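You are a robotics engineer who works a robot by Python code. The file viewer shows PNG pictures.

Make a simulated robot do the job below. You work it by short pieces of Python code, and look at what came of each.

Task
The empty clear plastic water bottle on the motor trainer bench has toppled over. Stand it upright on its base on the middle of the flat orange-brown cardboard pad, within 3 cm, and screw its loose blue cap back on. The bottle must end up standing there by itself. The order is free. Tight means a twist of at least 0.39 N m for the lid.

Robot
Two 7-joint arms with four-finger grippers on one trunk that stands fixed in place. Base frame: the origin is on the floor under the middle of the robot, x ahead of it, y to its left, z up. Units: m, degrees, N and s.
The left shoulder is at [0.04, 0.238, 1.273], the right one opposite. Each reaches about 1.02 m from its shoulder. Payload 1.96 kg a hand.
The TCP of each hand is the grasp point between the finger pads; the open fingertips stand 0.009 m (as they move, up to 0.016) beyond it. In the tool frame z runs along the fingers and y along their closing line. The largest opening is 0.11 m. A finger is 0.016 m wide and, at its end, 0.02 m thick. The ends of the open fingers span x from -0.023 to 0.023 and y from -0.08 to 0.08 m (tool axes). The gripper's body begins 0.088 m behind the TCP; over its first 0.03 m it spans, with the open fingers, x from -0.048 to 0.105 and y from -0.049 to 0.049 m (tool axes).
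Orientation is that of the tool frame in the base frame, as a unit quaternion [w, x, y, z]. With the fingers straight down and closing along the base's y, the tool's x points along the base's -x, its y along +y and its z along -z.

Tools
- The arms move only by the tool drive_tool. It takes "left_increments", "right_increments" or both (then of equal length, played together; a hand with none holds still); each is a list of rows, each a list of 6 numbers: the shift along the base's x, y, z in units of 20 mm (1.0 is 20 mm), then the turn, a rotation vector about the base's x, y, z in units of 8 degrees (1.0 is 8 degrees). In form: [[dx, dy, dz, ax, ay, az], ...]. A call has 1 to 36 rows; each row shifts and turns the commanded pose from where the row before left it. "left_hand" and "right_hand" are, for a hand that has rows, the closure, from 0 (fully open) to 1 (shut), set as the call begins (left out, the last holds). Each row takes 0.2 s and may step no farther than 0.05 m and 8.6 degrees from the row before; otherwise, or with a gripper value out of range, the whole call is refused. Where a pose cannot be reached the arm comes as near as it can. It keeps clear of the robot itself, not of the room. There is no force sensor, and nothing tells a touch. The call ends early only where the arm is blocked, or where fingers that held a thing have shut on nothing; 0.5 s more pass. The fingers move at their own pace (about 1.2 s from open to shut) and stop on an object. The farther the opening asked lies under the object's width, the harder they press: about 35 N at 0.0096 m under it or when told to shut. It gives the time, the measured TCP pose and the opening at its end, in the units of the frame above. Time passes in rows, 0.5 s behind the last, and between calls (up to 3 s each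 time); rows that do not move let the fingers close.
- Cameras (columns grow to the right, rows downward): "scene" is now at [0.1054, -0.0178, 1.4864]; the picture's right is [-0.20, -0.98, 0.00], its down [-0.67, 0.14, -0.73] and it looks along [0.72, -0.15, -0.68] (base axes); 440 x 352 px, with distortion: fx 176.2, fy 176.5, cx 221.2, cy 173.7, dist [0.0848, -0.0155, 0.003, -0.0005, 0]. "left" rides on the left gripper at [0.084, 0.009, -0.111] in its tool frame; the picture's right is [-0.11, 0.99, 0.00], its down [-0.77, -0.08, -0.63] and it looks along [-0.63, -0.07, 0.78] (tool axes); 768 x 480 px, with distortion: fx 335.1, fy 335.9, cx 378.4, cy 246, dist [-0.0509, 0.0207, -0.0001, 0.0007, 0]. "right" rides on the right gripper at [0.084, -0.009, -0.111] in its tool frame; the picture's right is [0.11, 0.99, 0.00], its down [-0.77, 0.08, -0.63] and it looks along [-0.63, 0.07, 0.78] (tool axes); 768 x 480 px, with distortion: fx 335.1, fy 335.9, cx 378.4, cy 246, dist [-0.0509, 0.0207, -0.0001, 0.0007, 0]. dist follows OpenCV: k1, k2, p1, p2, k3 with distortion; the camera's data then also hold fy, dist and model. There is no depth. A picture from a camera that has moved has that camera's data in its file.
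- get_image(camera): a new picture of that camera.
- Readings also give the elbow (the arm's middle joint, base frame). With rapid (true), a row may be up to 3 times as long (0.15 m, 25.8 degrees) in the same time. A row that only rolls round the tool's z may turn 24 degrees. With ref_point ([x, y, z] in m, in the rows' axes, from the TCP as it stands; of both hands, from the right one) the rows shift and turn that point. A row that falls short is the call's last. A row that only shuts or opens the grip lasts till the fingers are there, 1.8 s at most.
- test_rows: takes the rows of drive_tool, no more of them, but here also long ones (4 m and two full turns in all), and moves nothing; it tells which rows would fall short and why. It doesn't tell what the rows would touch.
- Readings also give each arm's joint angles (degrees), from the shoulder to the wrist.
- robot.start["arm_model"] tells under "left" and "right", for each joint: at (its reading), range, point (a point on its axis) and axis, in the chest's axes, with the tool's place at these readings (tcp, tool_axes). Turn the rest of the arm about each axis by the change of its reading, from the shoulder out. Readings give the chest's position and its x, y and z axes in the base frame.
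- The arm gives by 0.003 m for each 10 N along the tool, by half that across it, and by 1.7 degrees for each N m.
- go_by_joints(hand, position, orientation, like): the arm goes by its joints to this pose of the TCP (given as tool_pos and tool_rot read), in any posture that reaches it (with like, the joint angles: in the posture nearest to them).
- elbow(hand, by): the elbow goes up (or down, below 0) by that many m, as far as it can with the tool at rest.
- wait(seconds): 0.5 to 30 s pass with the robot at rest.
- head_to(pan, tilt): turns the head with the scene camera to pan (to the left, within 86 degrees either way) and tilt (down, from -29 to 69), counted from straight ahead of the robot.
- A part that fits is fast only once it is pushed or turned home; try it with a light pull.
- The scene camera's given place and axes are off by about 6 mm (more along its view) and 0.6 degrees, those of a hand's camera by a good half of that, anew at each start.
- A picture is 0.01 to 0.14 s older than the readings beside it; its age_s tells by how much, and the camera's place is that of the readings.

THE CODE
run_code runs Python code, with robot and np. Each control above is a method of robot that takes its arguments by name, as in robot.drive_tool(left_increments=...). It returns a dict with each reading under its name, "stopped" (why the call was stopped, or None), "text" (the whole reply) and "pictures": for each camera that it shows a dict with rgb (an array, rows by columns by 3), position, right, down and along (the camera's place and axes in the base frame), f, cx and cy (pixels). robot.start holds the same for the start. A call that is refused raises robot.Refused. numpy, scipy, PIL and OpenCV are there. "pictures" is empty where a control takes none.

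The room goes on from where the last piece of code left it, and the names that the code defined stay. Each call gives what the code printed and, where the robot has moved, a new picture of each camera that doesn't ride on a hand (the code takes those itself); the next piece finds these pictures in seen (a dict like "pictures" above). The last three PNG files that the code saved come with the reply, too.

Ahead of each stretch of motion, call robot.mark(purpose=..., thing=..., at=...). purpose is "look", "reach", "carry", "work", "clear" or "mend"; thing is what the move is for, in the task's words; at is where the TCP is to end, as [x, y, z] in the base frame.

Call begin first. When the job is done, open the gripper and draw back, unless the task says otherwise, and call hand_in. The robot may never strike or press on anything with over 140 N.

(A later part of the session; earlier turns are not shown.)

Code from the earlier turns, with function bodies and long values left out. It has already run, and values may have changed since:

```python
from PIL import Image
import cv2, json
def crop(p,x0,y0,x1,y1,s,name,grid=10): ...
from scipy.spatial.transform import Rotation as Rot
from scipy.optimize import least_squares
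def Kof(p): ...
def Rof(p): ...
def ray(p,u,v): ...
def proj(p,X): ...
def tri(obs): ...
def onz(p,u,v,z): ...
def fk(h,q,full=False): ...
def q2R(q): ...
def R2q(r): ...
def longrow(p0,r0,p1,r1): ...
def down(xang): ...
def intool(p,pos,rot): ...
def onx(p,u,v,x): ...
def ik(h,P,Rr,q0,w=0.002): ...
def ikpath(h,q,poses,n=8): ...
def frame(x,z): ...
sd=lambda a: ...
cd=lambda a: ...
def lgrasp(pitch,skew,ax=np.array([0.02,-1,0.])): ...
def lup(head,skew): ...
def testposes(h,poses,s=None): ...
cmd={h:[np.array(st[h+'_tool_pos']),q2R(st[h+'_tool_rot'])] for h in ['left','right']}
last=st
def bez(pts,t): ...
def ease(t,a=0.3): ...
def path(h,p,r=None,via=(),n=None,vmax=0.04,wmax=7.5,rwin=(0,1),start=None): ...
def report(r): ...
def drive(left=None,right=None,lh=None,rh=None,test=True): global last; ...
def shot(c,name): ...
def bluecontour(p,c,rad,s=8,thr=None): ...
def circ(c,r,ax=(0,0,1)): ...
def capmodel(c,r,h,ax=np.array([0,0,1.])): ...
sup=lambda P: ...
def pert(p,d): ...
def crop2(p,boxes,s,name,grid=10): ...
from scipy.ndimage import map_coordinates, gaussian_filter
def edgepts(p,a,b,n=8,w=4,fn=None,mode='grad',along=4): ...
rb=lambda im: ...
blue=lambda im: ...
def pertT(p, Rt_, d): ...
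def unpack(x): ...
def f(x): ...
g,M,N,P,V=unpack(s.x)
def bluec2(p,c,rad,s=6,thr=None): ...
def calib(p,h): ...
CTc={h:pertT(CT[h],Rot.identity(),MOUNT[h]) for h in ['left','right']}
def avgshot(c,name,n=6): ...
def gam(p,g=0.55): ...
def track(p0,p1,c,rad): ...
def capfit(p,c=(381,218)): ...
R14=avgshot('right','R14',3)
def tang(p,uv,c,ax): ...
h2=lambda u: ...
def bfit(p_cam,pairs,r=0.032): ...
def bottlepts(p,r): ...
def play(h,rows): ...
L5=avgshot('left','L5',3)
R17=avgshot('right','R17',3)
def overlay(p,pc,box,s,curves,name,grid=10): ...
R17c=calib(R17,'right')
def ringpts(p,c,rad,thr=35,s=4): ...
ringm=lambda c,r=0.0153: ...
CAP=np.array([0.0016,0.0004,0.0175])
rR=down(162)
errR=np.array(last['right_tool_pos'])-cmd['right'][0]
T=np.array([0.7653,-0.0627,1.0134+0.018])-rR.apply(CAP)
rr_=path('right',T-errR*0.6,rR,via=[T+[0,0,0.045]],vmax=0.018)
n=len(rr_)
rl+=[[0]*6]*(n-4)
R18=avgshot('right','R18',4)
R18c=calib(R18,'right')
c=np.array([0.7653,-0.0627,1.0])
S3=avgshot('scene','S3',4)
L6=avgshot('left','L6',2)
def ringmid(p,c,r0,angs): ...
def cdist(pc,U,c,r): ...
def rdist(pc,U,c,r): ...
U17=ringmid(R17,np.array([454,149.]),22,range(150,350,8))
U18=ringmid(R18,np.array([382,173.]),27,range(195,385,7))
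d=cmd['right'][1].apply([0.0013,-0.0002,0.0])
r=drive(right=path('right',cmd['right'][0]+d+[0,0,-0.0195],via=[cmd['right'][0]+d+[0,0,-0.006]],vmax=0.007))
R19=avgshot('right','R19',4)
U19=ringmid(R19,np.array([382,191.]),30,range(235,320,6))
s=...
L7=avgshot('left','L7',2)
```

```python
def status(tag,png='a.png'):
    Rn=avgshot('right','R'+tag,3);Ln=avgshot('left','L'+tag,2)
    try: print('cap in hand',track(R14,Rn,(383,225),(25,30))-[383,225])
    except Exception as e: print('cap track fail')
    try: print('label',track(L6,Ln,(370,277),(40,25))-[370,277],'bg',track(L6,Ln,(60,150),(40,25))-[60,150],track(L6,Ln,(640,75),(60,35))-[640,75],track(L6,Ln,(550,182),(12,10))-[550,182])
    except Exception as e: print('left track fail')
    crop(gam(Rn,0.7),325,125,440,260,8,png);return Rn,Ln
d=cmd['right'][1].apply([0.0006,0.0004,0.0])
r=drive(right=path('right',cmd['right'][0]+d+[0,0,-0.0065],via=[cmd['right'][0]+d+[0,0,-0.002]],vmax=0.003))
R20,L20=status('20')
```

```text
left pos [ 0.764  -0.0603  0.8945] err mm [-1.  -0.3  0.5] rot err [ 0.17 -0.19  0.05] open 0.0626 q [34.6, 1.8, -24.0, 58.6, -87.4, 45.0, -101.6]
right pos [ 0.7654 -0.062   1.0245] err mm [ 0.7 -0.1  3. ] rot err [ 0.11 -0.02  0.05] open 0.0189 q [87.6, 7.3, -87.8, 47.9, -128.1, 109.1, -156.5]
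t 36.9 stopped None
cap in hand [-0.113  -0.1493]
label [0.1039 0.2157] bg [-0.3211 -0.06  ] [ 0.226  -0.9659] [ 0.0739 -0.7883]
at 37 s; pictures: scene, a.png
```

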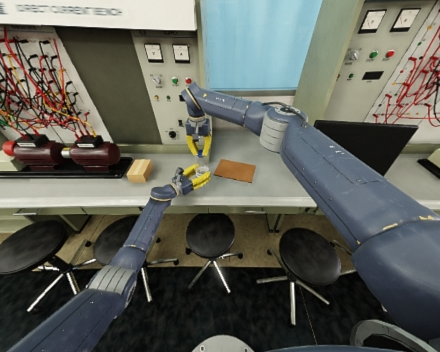

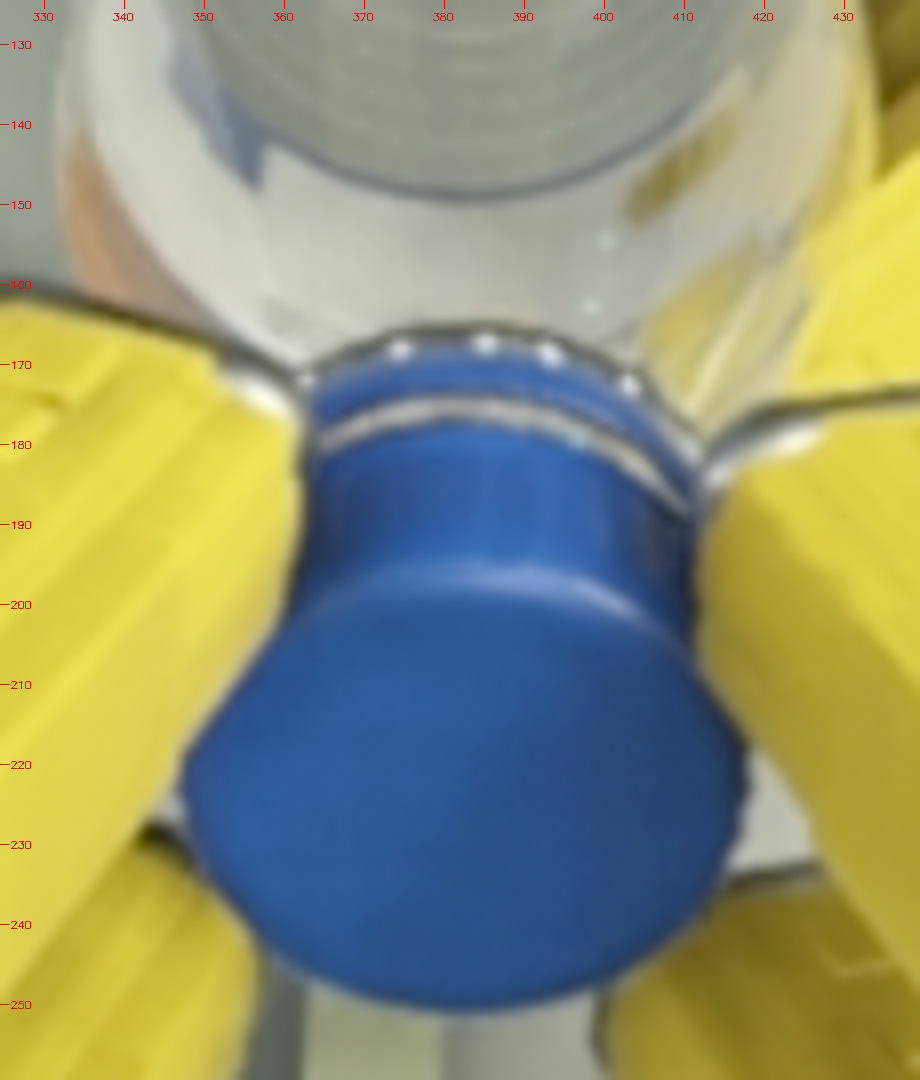

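```python
AXO=np.array([0.0015,0.0003,0.0])
turned=0
def screw(steps,dzs):
    global turned
    p,r0=cmd['right'];rows=[]
    for a,dz in zip(steps,dzs):
        c=p+r0.apply(AXO);r1=Rot.from_euler('z',-a,degrees=True)*r0;p1=c-r1.apply(AXO)+[0,0,-dz]
        rows.append(longrow(p,r0,p1,r1));p,r0=p1,r1
    r=drive(right=rows);turned+=sum(steps);print('turned',turned);return r
robot.mark(purpose='work',thing='blue cap',at=[0.765,-0.062,1.021])
steps=[3,6]+[8.4]*13+[5]
dzs=[a/360*0.003 for a in steps];dzs[0]+=0.001;dzs[1]+=0.0005
r=screw(steps,dzs)
R21,L21=status('21');Image.fromarray(R21['rgb']).save('b.png')
```

```text
left pos [ 0.7647 -0.06    0.8943] err mm [-0.3  0.   0.3] rot err [ 0.05 -0.58 -0.2 ] open 0.063 q [34.6, 1.6, -23.7, 58.1, -86.9, 45.4, -102.8]
right pos [ 0.7634 -0.0619  1.021 ] err mm [ 1.4 -0.   2. ] rot err [ 0.08 -0.22  0.35] open 0.019 q [84.0, 7.2, -78.8, 49.0, -139.5, 114.9, -36.3]
t 40.5 stopped None
turned 123.2
cap in hand [-2.0173  0.8313]
label [0.2609 1.5142] bg [-0.795   1.9401] [-0.8331 -0.6058] [-0.5186 -0.5909]
at 41 s; pictures: scene, a.png, b.png
```

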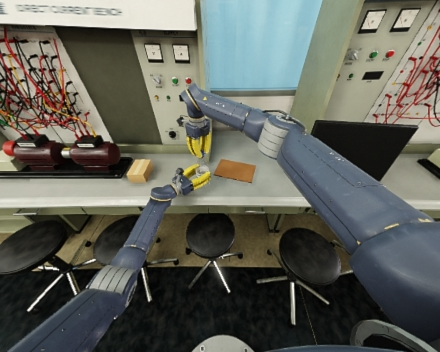

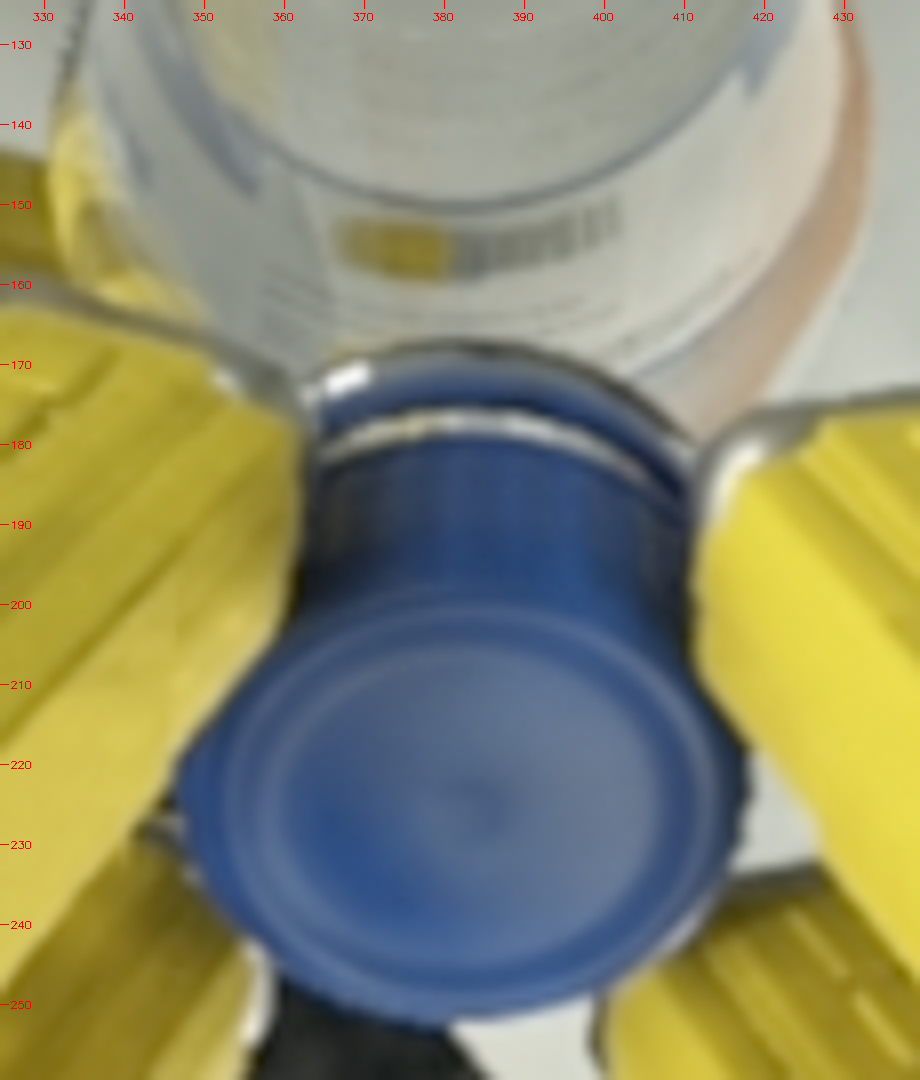

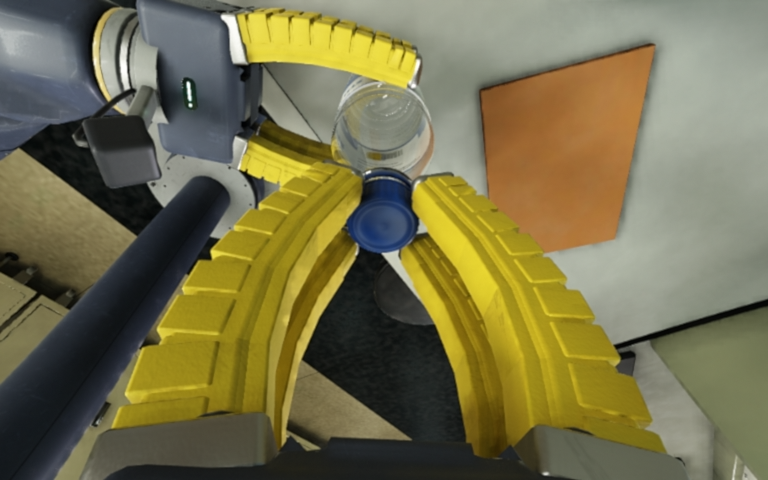

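```python
steps=[5]+[8.4]*16+[5]
dzs=[a/360*0.003 for a in steps];dzs[0]+=0.0005
r=screw(steps,dzs)
R22,L22=status('22');Image.fromarray(R22['rgb']).save('b.png');Image.fromarray(L22['rgb']).save('c.png')
print([l for l in r['text'].split('\n') if 'allow' in l])
```

```text
left pos [ 0.7653 -0.0602  0.896 ] err mm [ 0.3 -0.2  2. ] rot err [-0.22 -0.06 -0.79] open 0.0624 q [35.0, 1.7, -23.8, 57.6, -86.6, 46.3, -102.8]
right pos [ 0.764  -0.0616  1.0212] err mm [-0.  -1.8  3.9] rot err [0.09 0.07 0.74] open 0.019 q [83.5, 6.7, -77.6, 48.0, -140.9, 115.5, 106.6]
t 44.6 stopped None
turned 267.6
cap in hand [-0.5931  0.3601]
label [-1.4412  1.6607] bg [-6.3161  1.3601] [-6.6171  2.467 ] [-3.7024  0.5445]
["right joints allow a turn about the tool's z of: [70.0, -290.0]"]
at 45 s; pictures: scene, a.png, b.png, c.png
```

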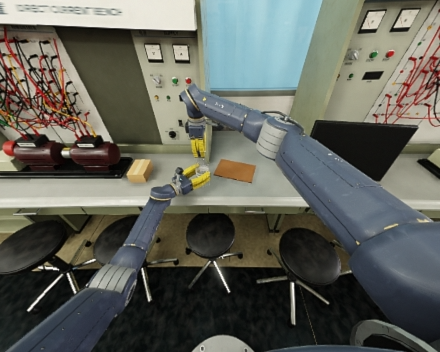

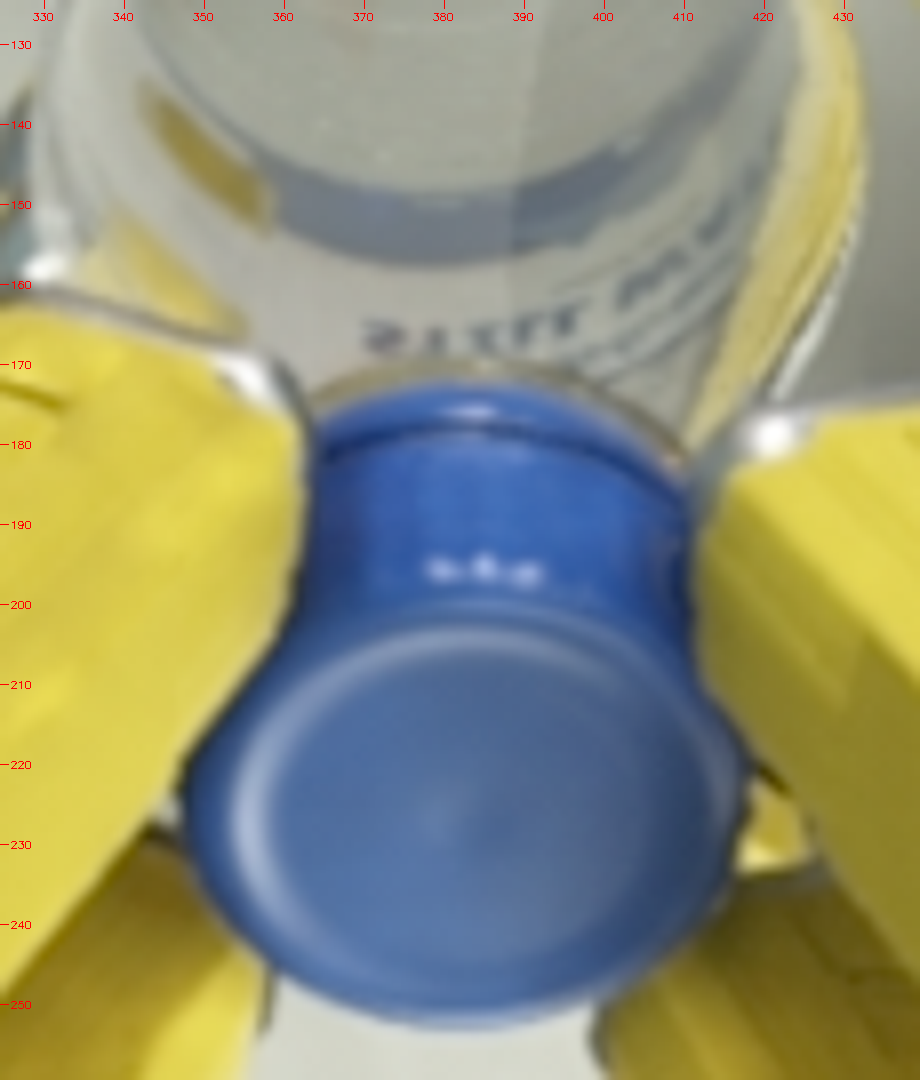

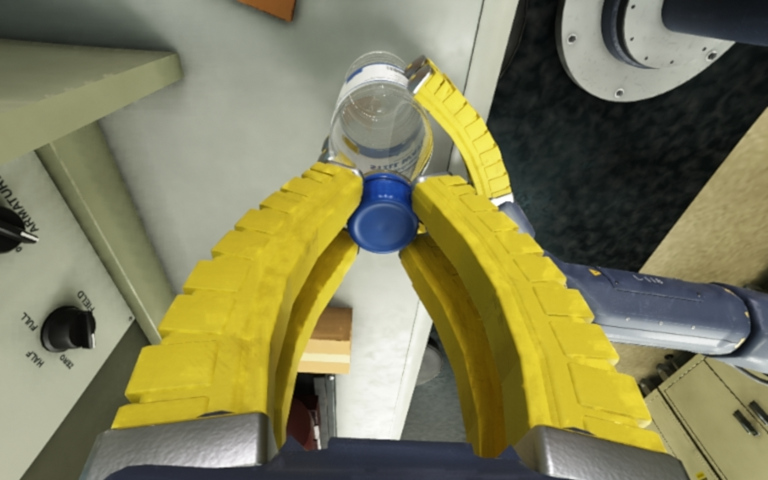

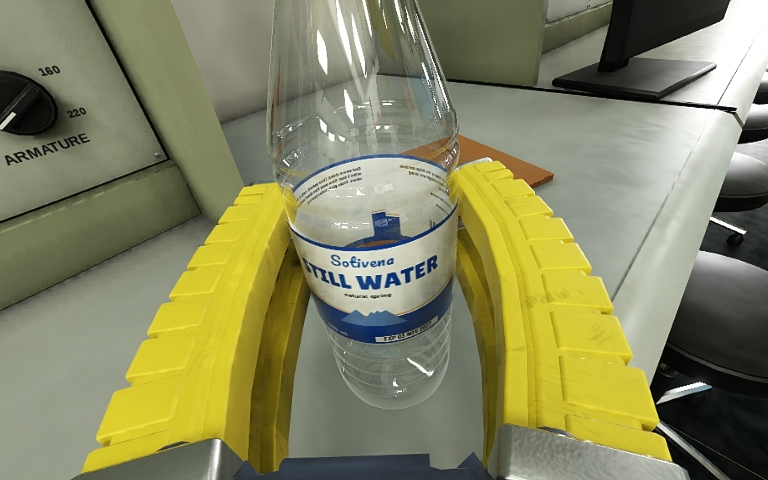

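```python
r=screw([3,3],[0,0])
R23,L23=status('23');Image.fromarray(L23['rgb']).save('c.png')
```

```text
left pos [ 0.7652 -0.0602  0.8958] err mm [ 0.2 -0.2  1.8] rot err [-0.33 -0.09 -0.9 ] open 0.0624 q [35.0, 1.7, -23.8, 57.4, -86.5, 46.5, -103.0]
right pos [ 0.7641 -0.0616  1.0208] err mm [-0.1 -1.7  3.5] rot err [ 0.16 -0.03  1.08] open 0.019 q [83.2, 6.6, -76.9, 48.1, -141.8, 115.9, 112.0]
t 45.3 stopped None
turned 273.6
cap in hand [-0.74    0.4717]
label [-1.9622  1.5472] bg [-8.2329  1.042 ] [-8.1545  2.4729] [-4.3451  0.0942]
at 45 s; pictures: scene, a.png, c.png
```

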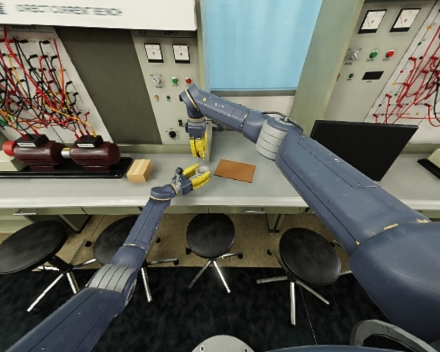

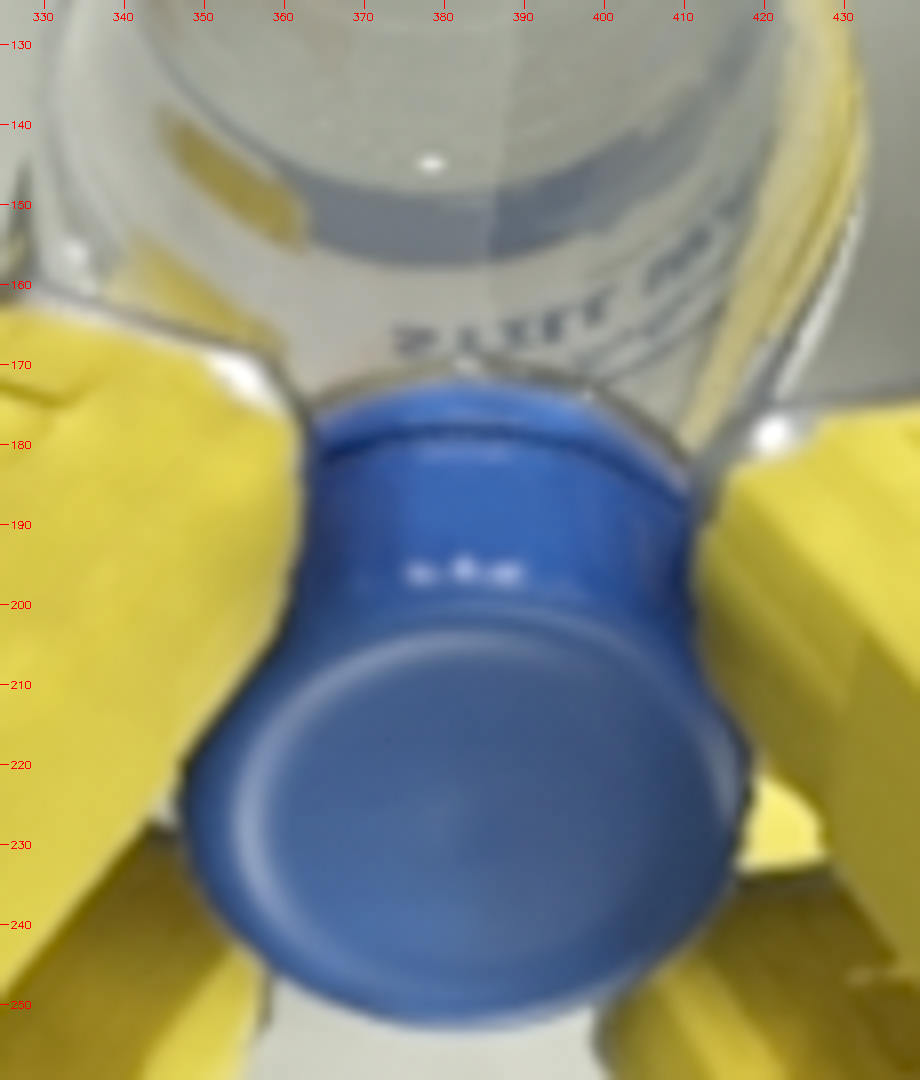

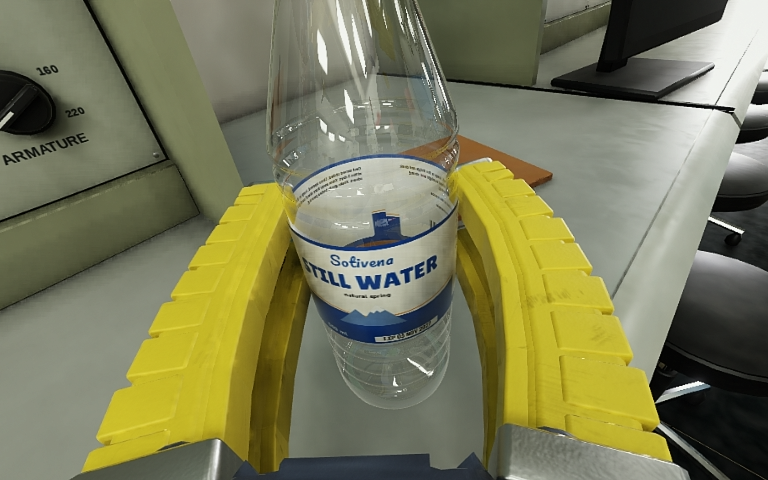

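```python
r=screw([2.5,2.5],[0,0])
R24,L24=status('24')
```

```text
left pos [ 0.7652 -0.0602  0.8958] err mm [ 0.2 -0.2  1.8] rot err [-0.29 -0.02 -1.08] open 0.0622 q [35.1, 1.8, -23.9, 57.3, -86.4, 46.7, -103.0]
right pos [ 0.7643 -0.0615  1.0207] err mm [ 0.  -1.6  3.4] rot err [ 0.02 -0.26  1.28] open 0.019 q [83.0, 6.6, -76.4, 48.2, -142.6, 116.2, 116.7]
t 46.0 stopped None
turned 278.6
cap in hand [-0.6245  0.4225]
label [-2.4006  1.4664] bg [-9.4357  0.9218] [-9.1815  2.7924] [-4.9344  0.0088]
at 46 s; pictures: scene, a.png
```

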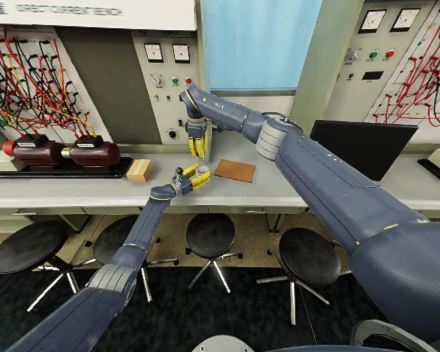

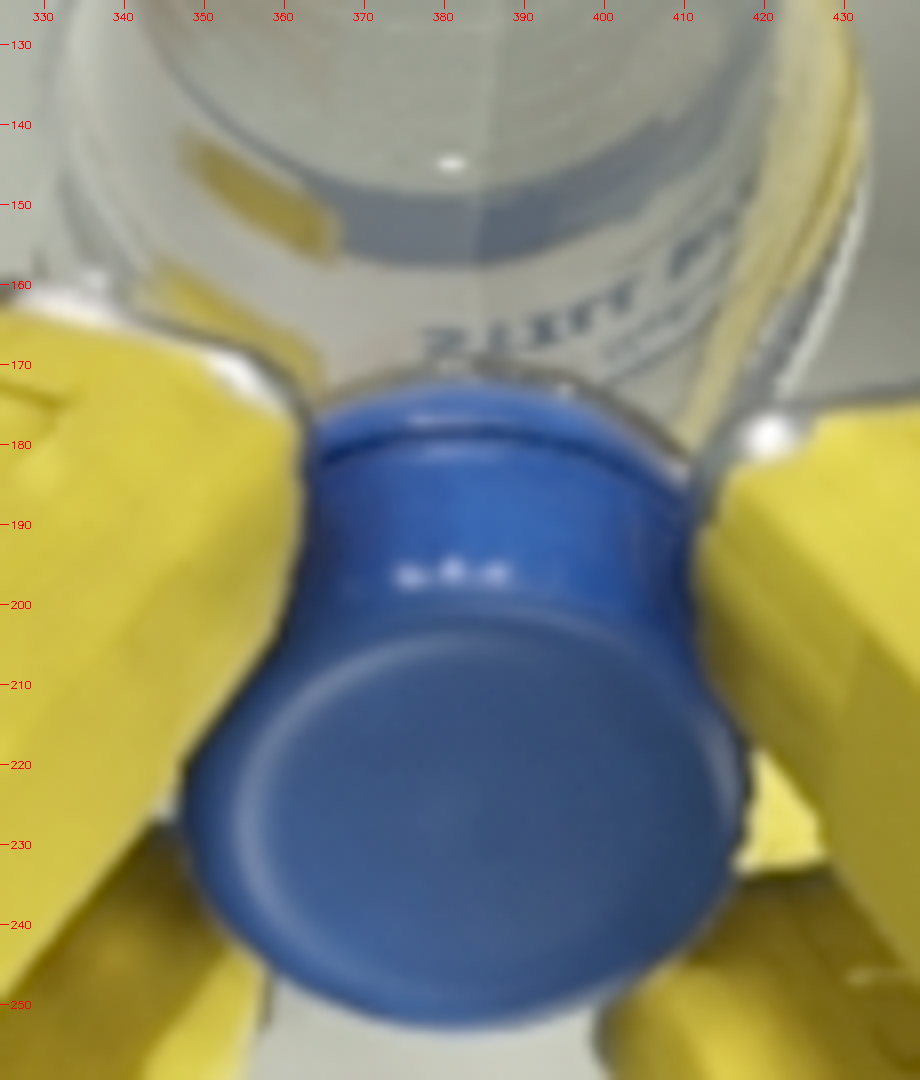

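```python
print('monitor corner',tri([(V['S'],299,170),(V['R'],93,183)]))
pl=cmd['left'][0]-0.14*cmd['left'][1].apply([0,0,1])+[0,0,0.07]
robot.mark(purpose='clear',thing='water bottle',at=pl.round(3).tolist())
r=drive(left=[[0]*6]*2+path('left',pl,via=[cmd['left'][0]-0.08*cmd['left'][1].apply([0,0,1])],vmax=0.03),lh=0.0)
R25=avgshot('right','R25',3);L25=avgshot('left','L25',3)
R25c=calib(R25,'right');L25c=calib(L25,'left')
c=np.array(last['right_tool_pos'])+q2R(last['right_tool_rot']).apply(AXO)
cur=[(circ([c[0],c[1],z],rr),(255,0,0)) for z,rr in [(0.7995,0.026),(0.81,0.0315),(0.867,0.0322),(0.918,0.0322),(0.942,0.0315)]]
overlay(R25,R25c,(300,30,470,260),4,cur,'a.png')
overlay(L25,L25c,(280,0,460,320),3,cur,'b.png')
```

```text
monitor corner (array([ 0.6993, -0.5598,  0.8643]), [array([-0.4,  0.2]), array([-1.6,  0.1])])
left pos [0.6907 0.0583 0.9628] err mm [-0.1 -0.4 -1.2] rot err [-0.04 -0.07  0.34] open 0.1099 q [25.5, 18.7, -23.8, 88.6, -94.2, 43.8, -76.8]
right pos [ 0.7642 -0.0604  1.0192] err mm [-0.1 -0.5  1.9] rot err [ 0.06 -0.1   0.36] open 0.019 q [82.8, 6.5, -76.2, 48.1, -142.8, 116.2, 117.7]
t 49.0 stopped None
at 49 s; pictures: scene, a.png, b.png
```

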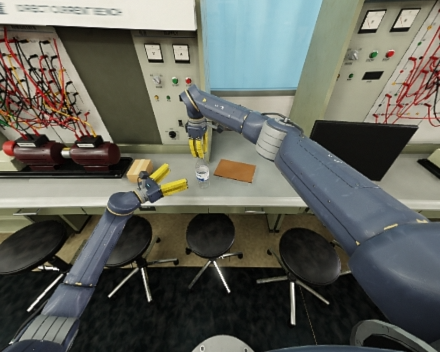

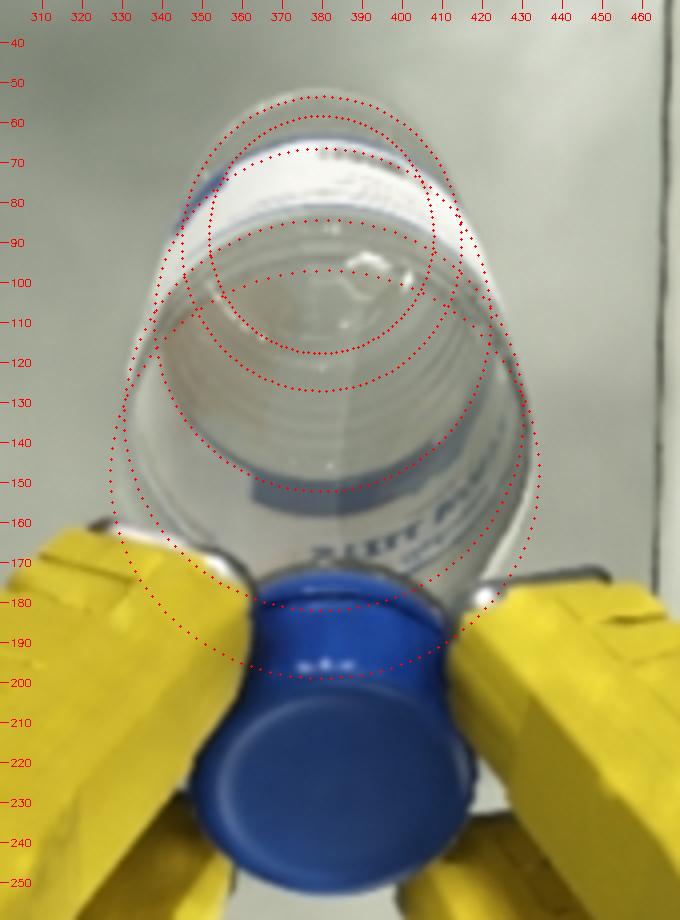

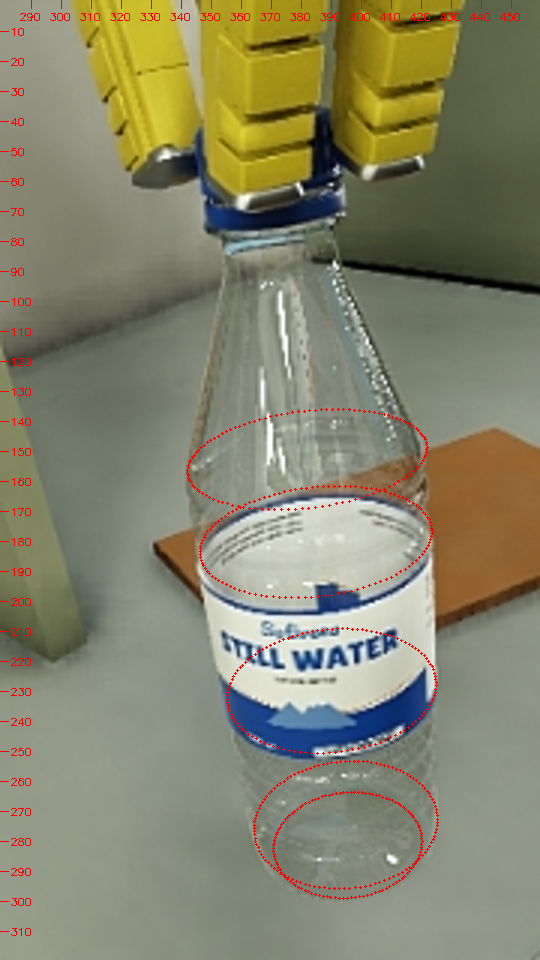

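```python
rP=Rot.from_euler('y',-1.5,degrees=True)*cmd['right'][1]
BASE=np.array([0.0015,0.0003,0.2178])
T=np.array([0.8305,-0.2565,0.8075])-rP.apply(BASE);print(T)
p0=cmd['right'][0]
rows=path('right',T,rP,via=[p0+[0,0,0.05],T+[-0.005,0.0,0.04]],vmax=0.028)
print(np.round([(p+r_.apply(BASE)) for p,r_ in play('right',rows)],3))
print(robot.test_rows(right_increments=rows+[[0,0,-0.3,0,0,0]])['text'])
robot.mark(purpose='carry',thing='water bottle',at=T.round(4).tolist())
r=drive(right=rows)
R26=avgshot('right','R26',3);L26=avgshot('left','L26',3)
Image.fromarray(R26['rgb']).resize((1536,960),Image.BICUBIC).save('a.png');crop(L26,310,0,510,230,5,'b.png')
```

```text
[ 0.8257 -0.2553  1.0252]
[[ 0.763 -0.061  0.801]
 [ 0.764 -0.062  0.805]
 [ 0.765 -0.065  0.811]
 [ 0.768 -0.073  0.818]
 [ 0.772 -0.088  0.826]
 [ 0.779 -0.109  0.832]
 [ 0.787 -0.133  0.836]
 [ 0.795 -0.159  0.837]
 [ 0.803 -0.185  0.837]
 [ 0.811 -0.209  0.834]
 [ 0.819 -0.23   0.829]
 [ 0.824 -0.245  0.823]
 [ 0.828 -0.253  0.817]
 [ 0.83  -0.256  0.812]
 [ 0.83  -0.256  0.809]
 [ 0.83  -0.256  0.808]]
every row is in reach
left pos [0.6909 0.0583 0.9625] err mm [ 0.1 -0.4 -1.5] rot err [-0.08 -0.14  0.16] open 0.1099 q [25.5, 18.7, -23.7, 88.4, -94.0, 43.8, -77.2]
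right pos [ 0.8255 -0.2554  1.026 ] err mm [-0.2 -0.1  0.8] rot err [0.11 0.22 0.2 ] open 0.0184 q [86.4, 12.1, -78.1, 25.1, -137.1, 109.7, 93.5]
t 52.5 stopped None
at 52 s; pictures: scene, a.png, b.png
```

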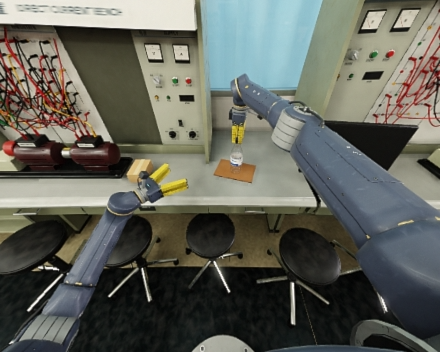

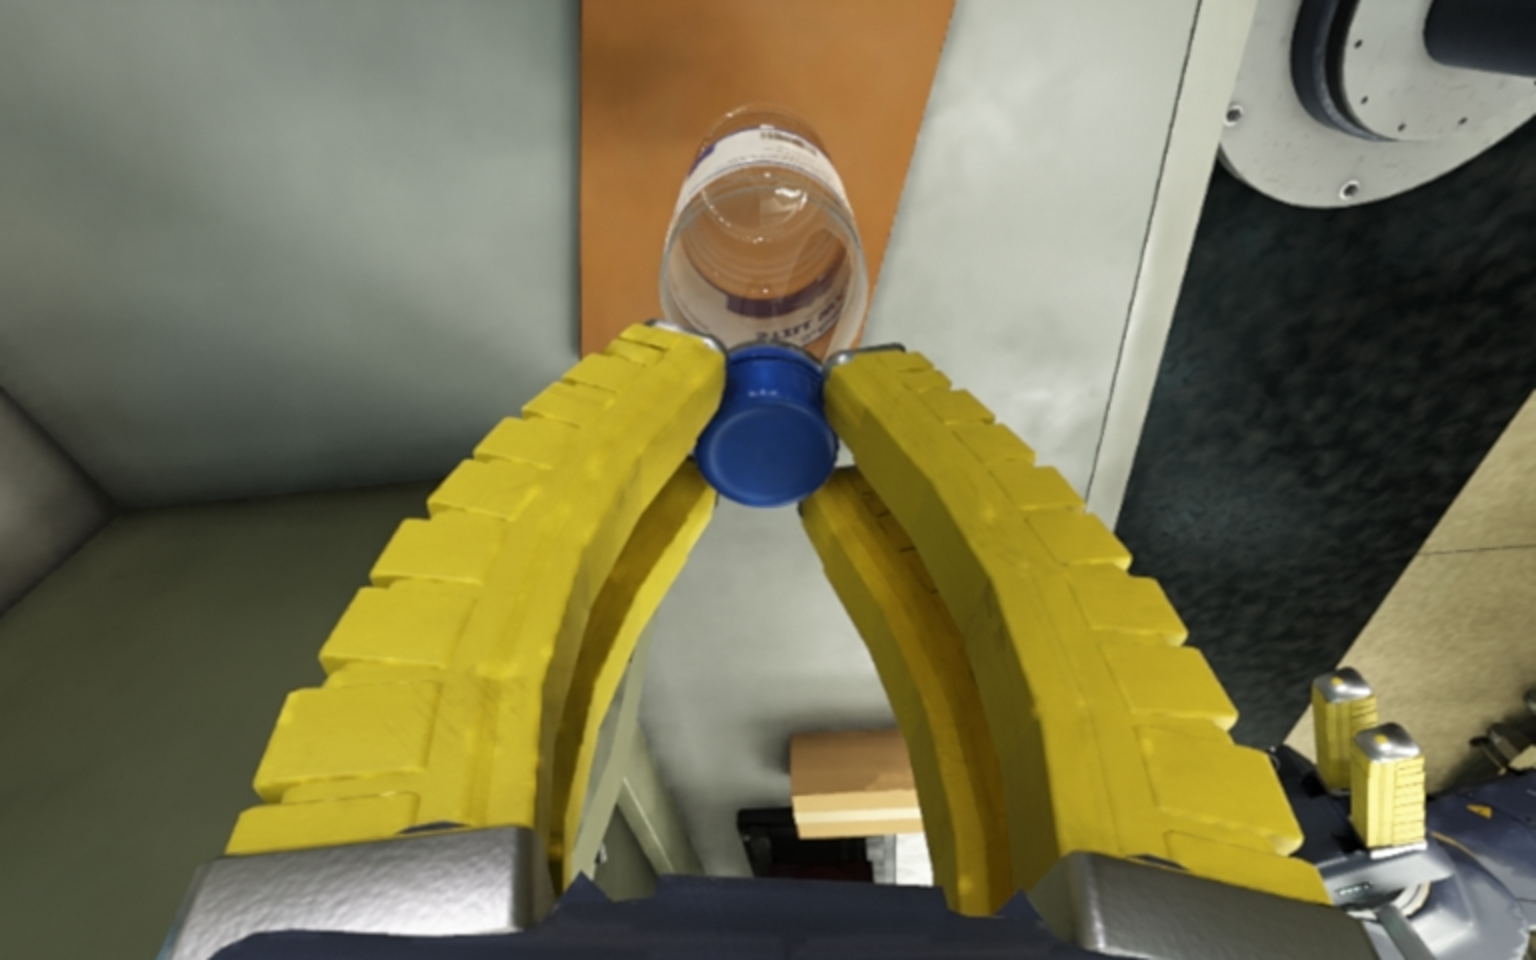

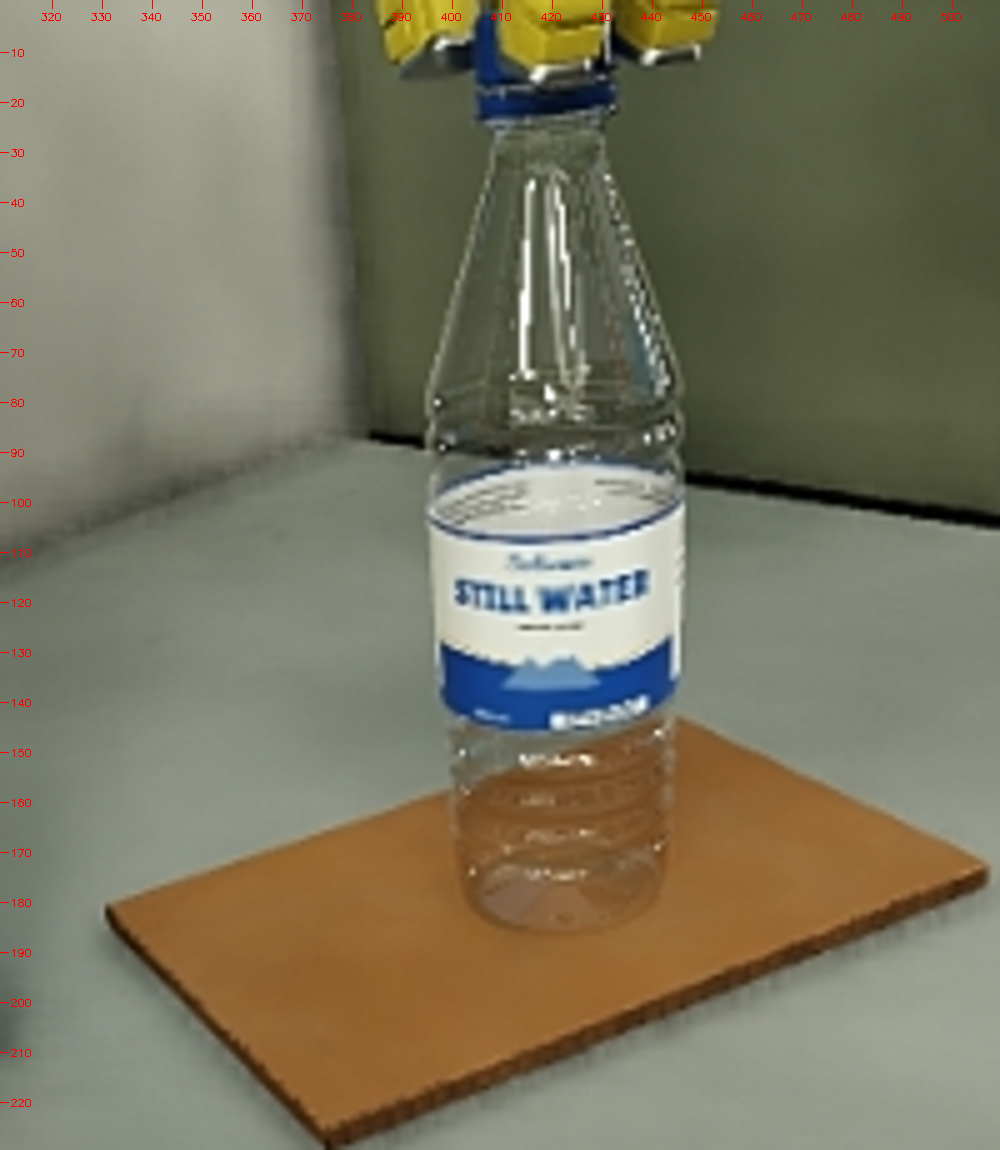

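```python
L26c=calib(L26,'left');R26c=calib(R26,'right')
PC=np.array([onz(L26c,*u,0.8055) for u in [(331,180.7),(375.5,226),(507,172.5),(445,142.7)]]);print(PC,PC.mean(0))
print('thick',onz(L26c,375.5,230,0.7995),onz(L26c,375.5,226,0.8045))
rr_=q2R(last['right_tool_rot']);pp=np.array(last['right_tool_pos'])
print(track(R25,R26,(380,72),(30,14))-[380,72])
def bcurves(top,base):
    a=(top-base)/np.linalg.norm(top-base);return [(circ(base+a*h,r_,a),(255,0,0)) for h,r_ in [(0,0.026),(0.064,0.0322),(0.115,0.0322),(0.199,0.0153)]]
top=pp+rr_.apply([0.0015,0.0003,0.01]);base=pp+rr_.apply([0.0035,0.0025,0.2197]);print(top,base)
overlay(R26,R26c,(300,30,470,260),4,bcurves(top,base),'a.png')
overlay(L26,L26c,(370,0,470,200),5,bcurves(top,base),'b.png')
```

```text
[[ 0.9651 -0.2059  0.8055]
 [ 0.8311 -0.1295  0.8055]
 [ 0.7232 -0.3253  0.8055]
 [ 0.8546 -0.4007  0.8055]] [ 0.8435 -0.2654  0.8055]
thick [ 0.8316 -0.129   0.7995] [ 0.832  -0.1307  0.8045]
[ 0.4128 -0.5537]
[ 0.8248 -0.2566  1.016 ] [ 0.8266 -0.257   0.8063]
at 52 s; pictures: a.png, b.png
```

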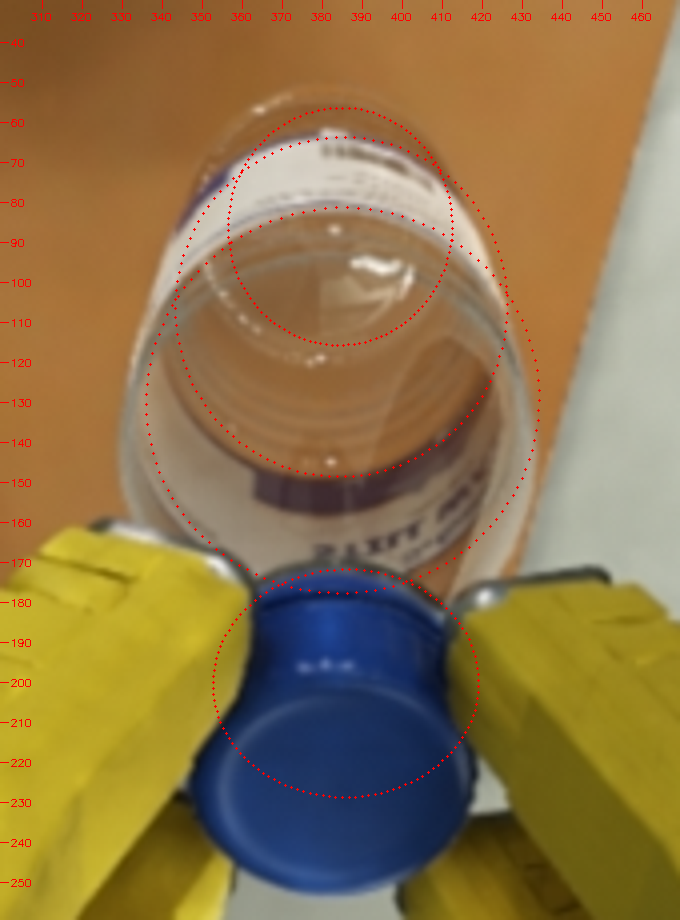

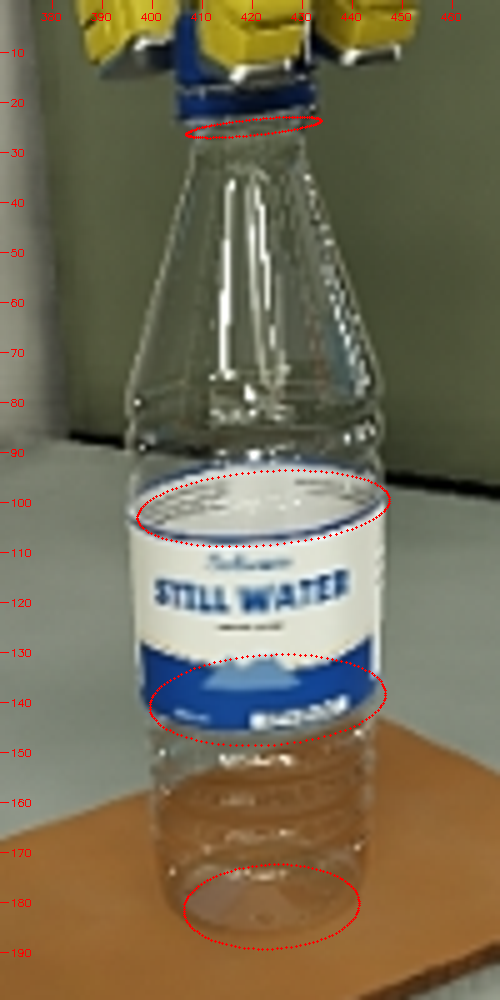

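```python
r=drive(right=[[0,0,-0.075,0,0,0]]*2)
L27=avgshot('left','L27',3);R27=avgshot('right','R27',3)
print('label',track(L26,L27,(420,122),(20,16))-[420,122],'fingers',track(L26,L27,(420,20),(22,5))-[420,20],'ref',track(L26,L27,(345,190),(18,14))-[345,190])
print('expected',proj(L26c,[0.82,-0.228,0.897])-proj(L26c,[0.82,-0.228,0.90]))
print(track(R26,R27,(380,72),(30,14))-[380,72])
crop(L27,310,0,510,230,5,'b.png')
```

```text
left pos [0.6908 0.0583 0.9626] err mm [-0.  -0.4 -1.4] rot err [-0.23 -0.24  0.23] open 0.1099 q [25.5, 18.7, -23.7, 88.4, -94.0, 43.8, -77.2]
right pos [ 0.8252 -0.2553  1.0255] err mm [-0.5 -0.   3.3] rot err [0.07 0.07 0.2 ] open 0.0192 q [86.3, 12.4, -78.1, 25.9, -137.1, 109.6, 94.0]
t 53.2 stopped None
label [-0.0346  0.3433] fingers [-0.021   0.4984] ref [0.0386 0.135 ]
expected [[0.0947 2.3488]]
[0.4218 0.1137]
at 53 s; pictures: scene, b.png
```

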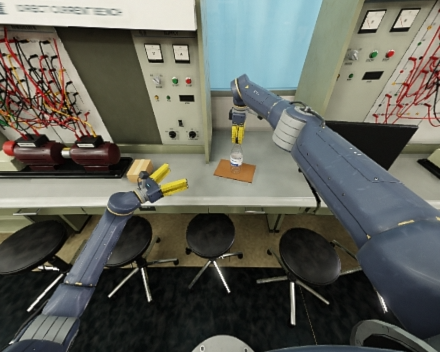

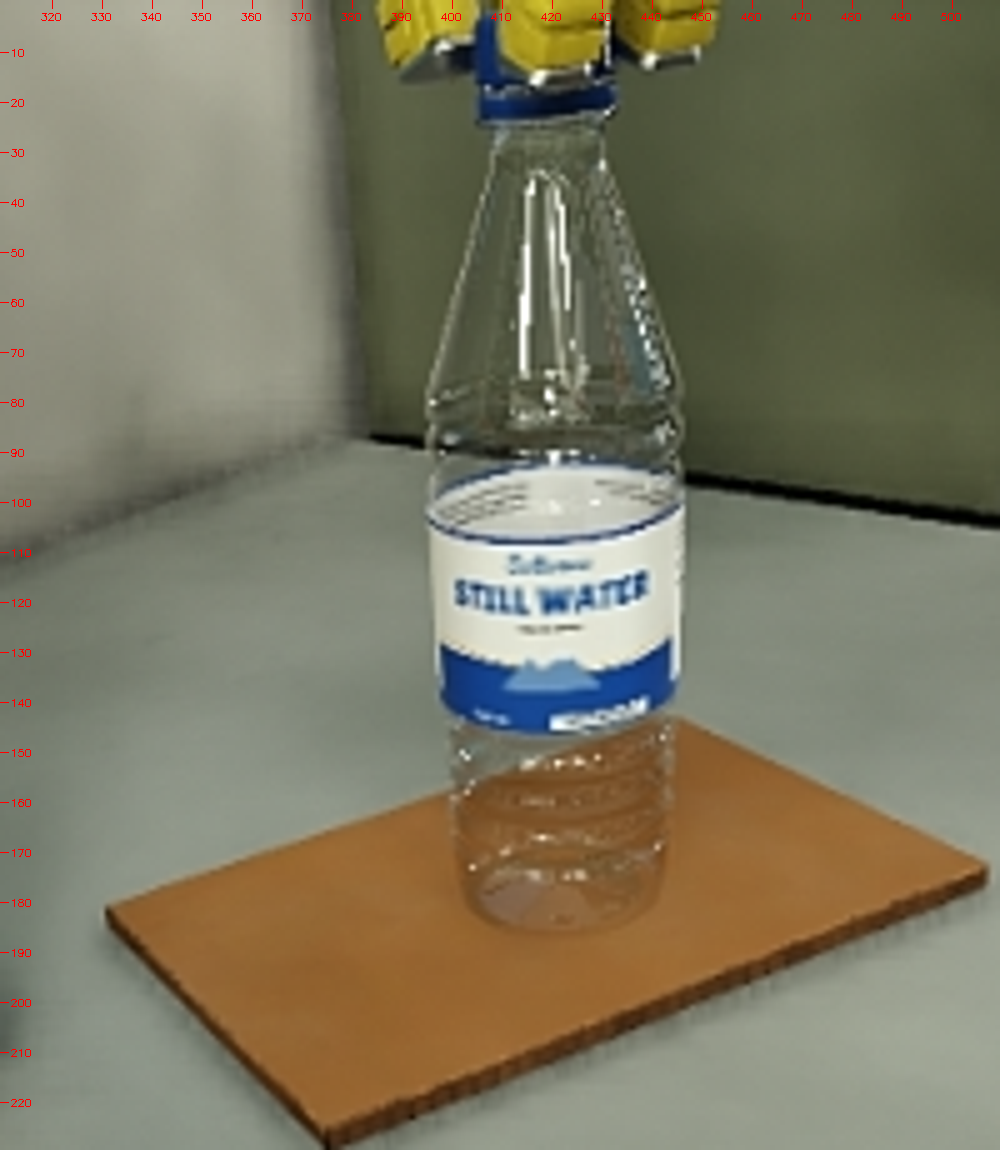

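```python
pe=np.array([0.73,-0.25,1.14])
robot.mark(purpose='clear',thing='water bottle',at=pe.tolist())
r=drive(right=[[0,0,0.11,0,0,0]]+[[0]*6]*3,rh=0.15)
L28=shot('left','L28');crop(L28,310,0,510,230,4,'a.png')
if last['right_opening']>0.06:
    p0=cmd['right'][0]
    r=drive(right=path('right',pe,via=[p0+[-0.003,0,0.09]],vmax=0.03))
L29=avgshot('left','L29',3);crop(L29,310,0,520,235,5,'b.png')
R29=avgshot('right','R29',3);Image.fromarray(R29['rgb']).resize((1536,960),Image.BICUBIC).save('c.png')
```

```text
left pos [0.6909 0.0582 0.9625] err mm [ 0.1 -0.5 -1.5] rot err [-0.08 -0.14  0.16] open 0.1099 q [25.5, 18.7, -23.7, 88.4, -94.0, 43.8, -77.2]
right pos [ 0.8254 -0.2547  1.0262] err mm [-0.3  0.6  1.8] rot err [ 0.13 -0.03  0.2 ] open 0.094 q [86.2, 12.4, -78.1, 25.9, -137.1, 109.6, 94.1]
t 54.4 stopped None
left pos [0.6909 0.0581 0.9626] err mm [ 0.1 -0.6 -1.4] rot err [-0.19 -0.17  0.05] open 0.1099 q [25.5, 18.7, -23.7, 88.4, -94.0, 43.8, -77.2]
right pos [ 0.7303 -0.2528  1.1402] err mm [ 0.3 -2.8  0.2] rot err [ 0.04 -0.09  0.2 ] open 0.094 q [93.1, 30.2, -79.9, 67.9, -136.9, 125.3, 110.0]
t 56.4 stopped None
at 56 s; pictures: scene, a.png, b.png, c.png
```

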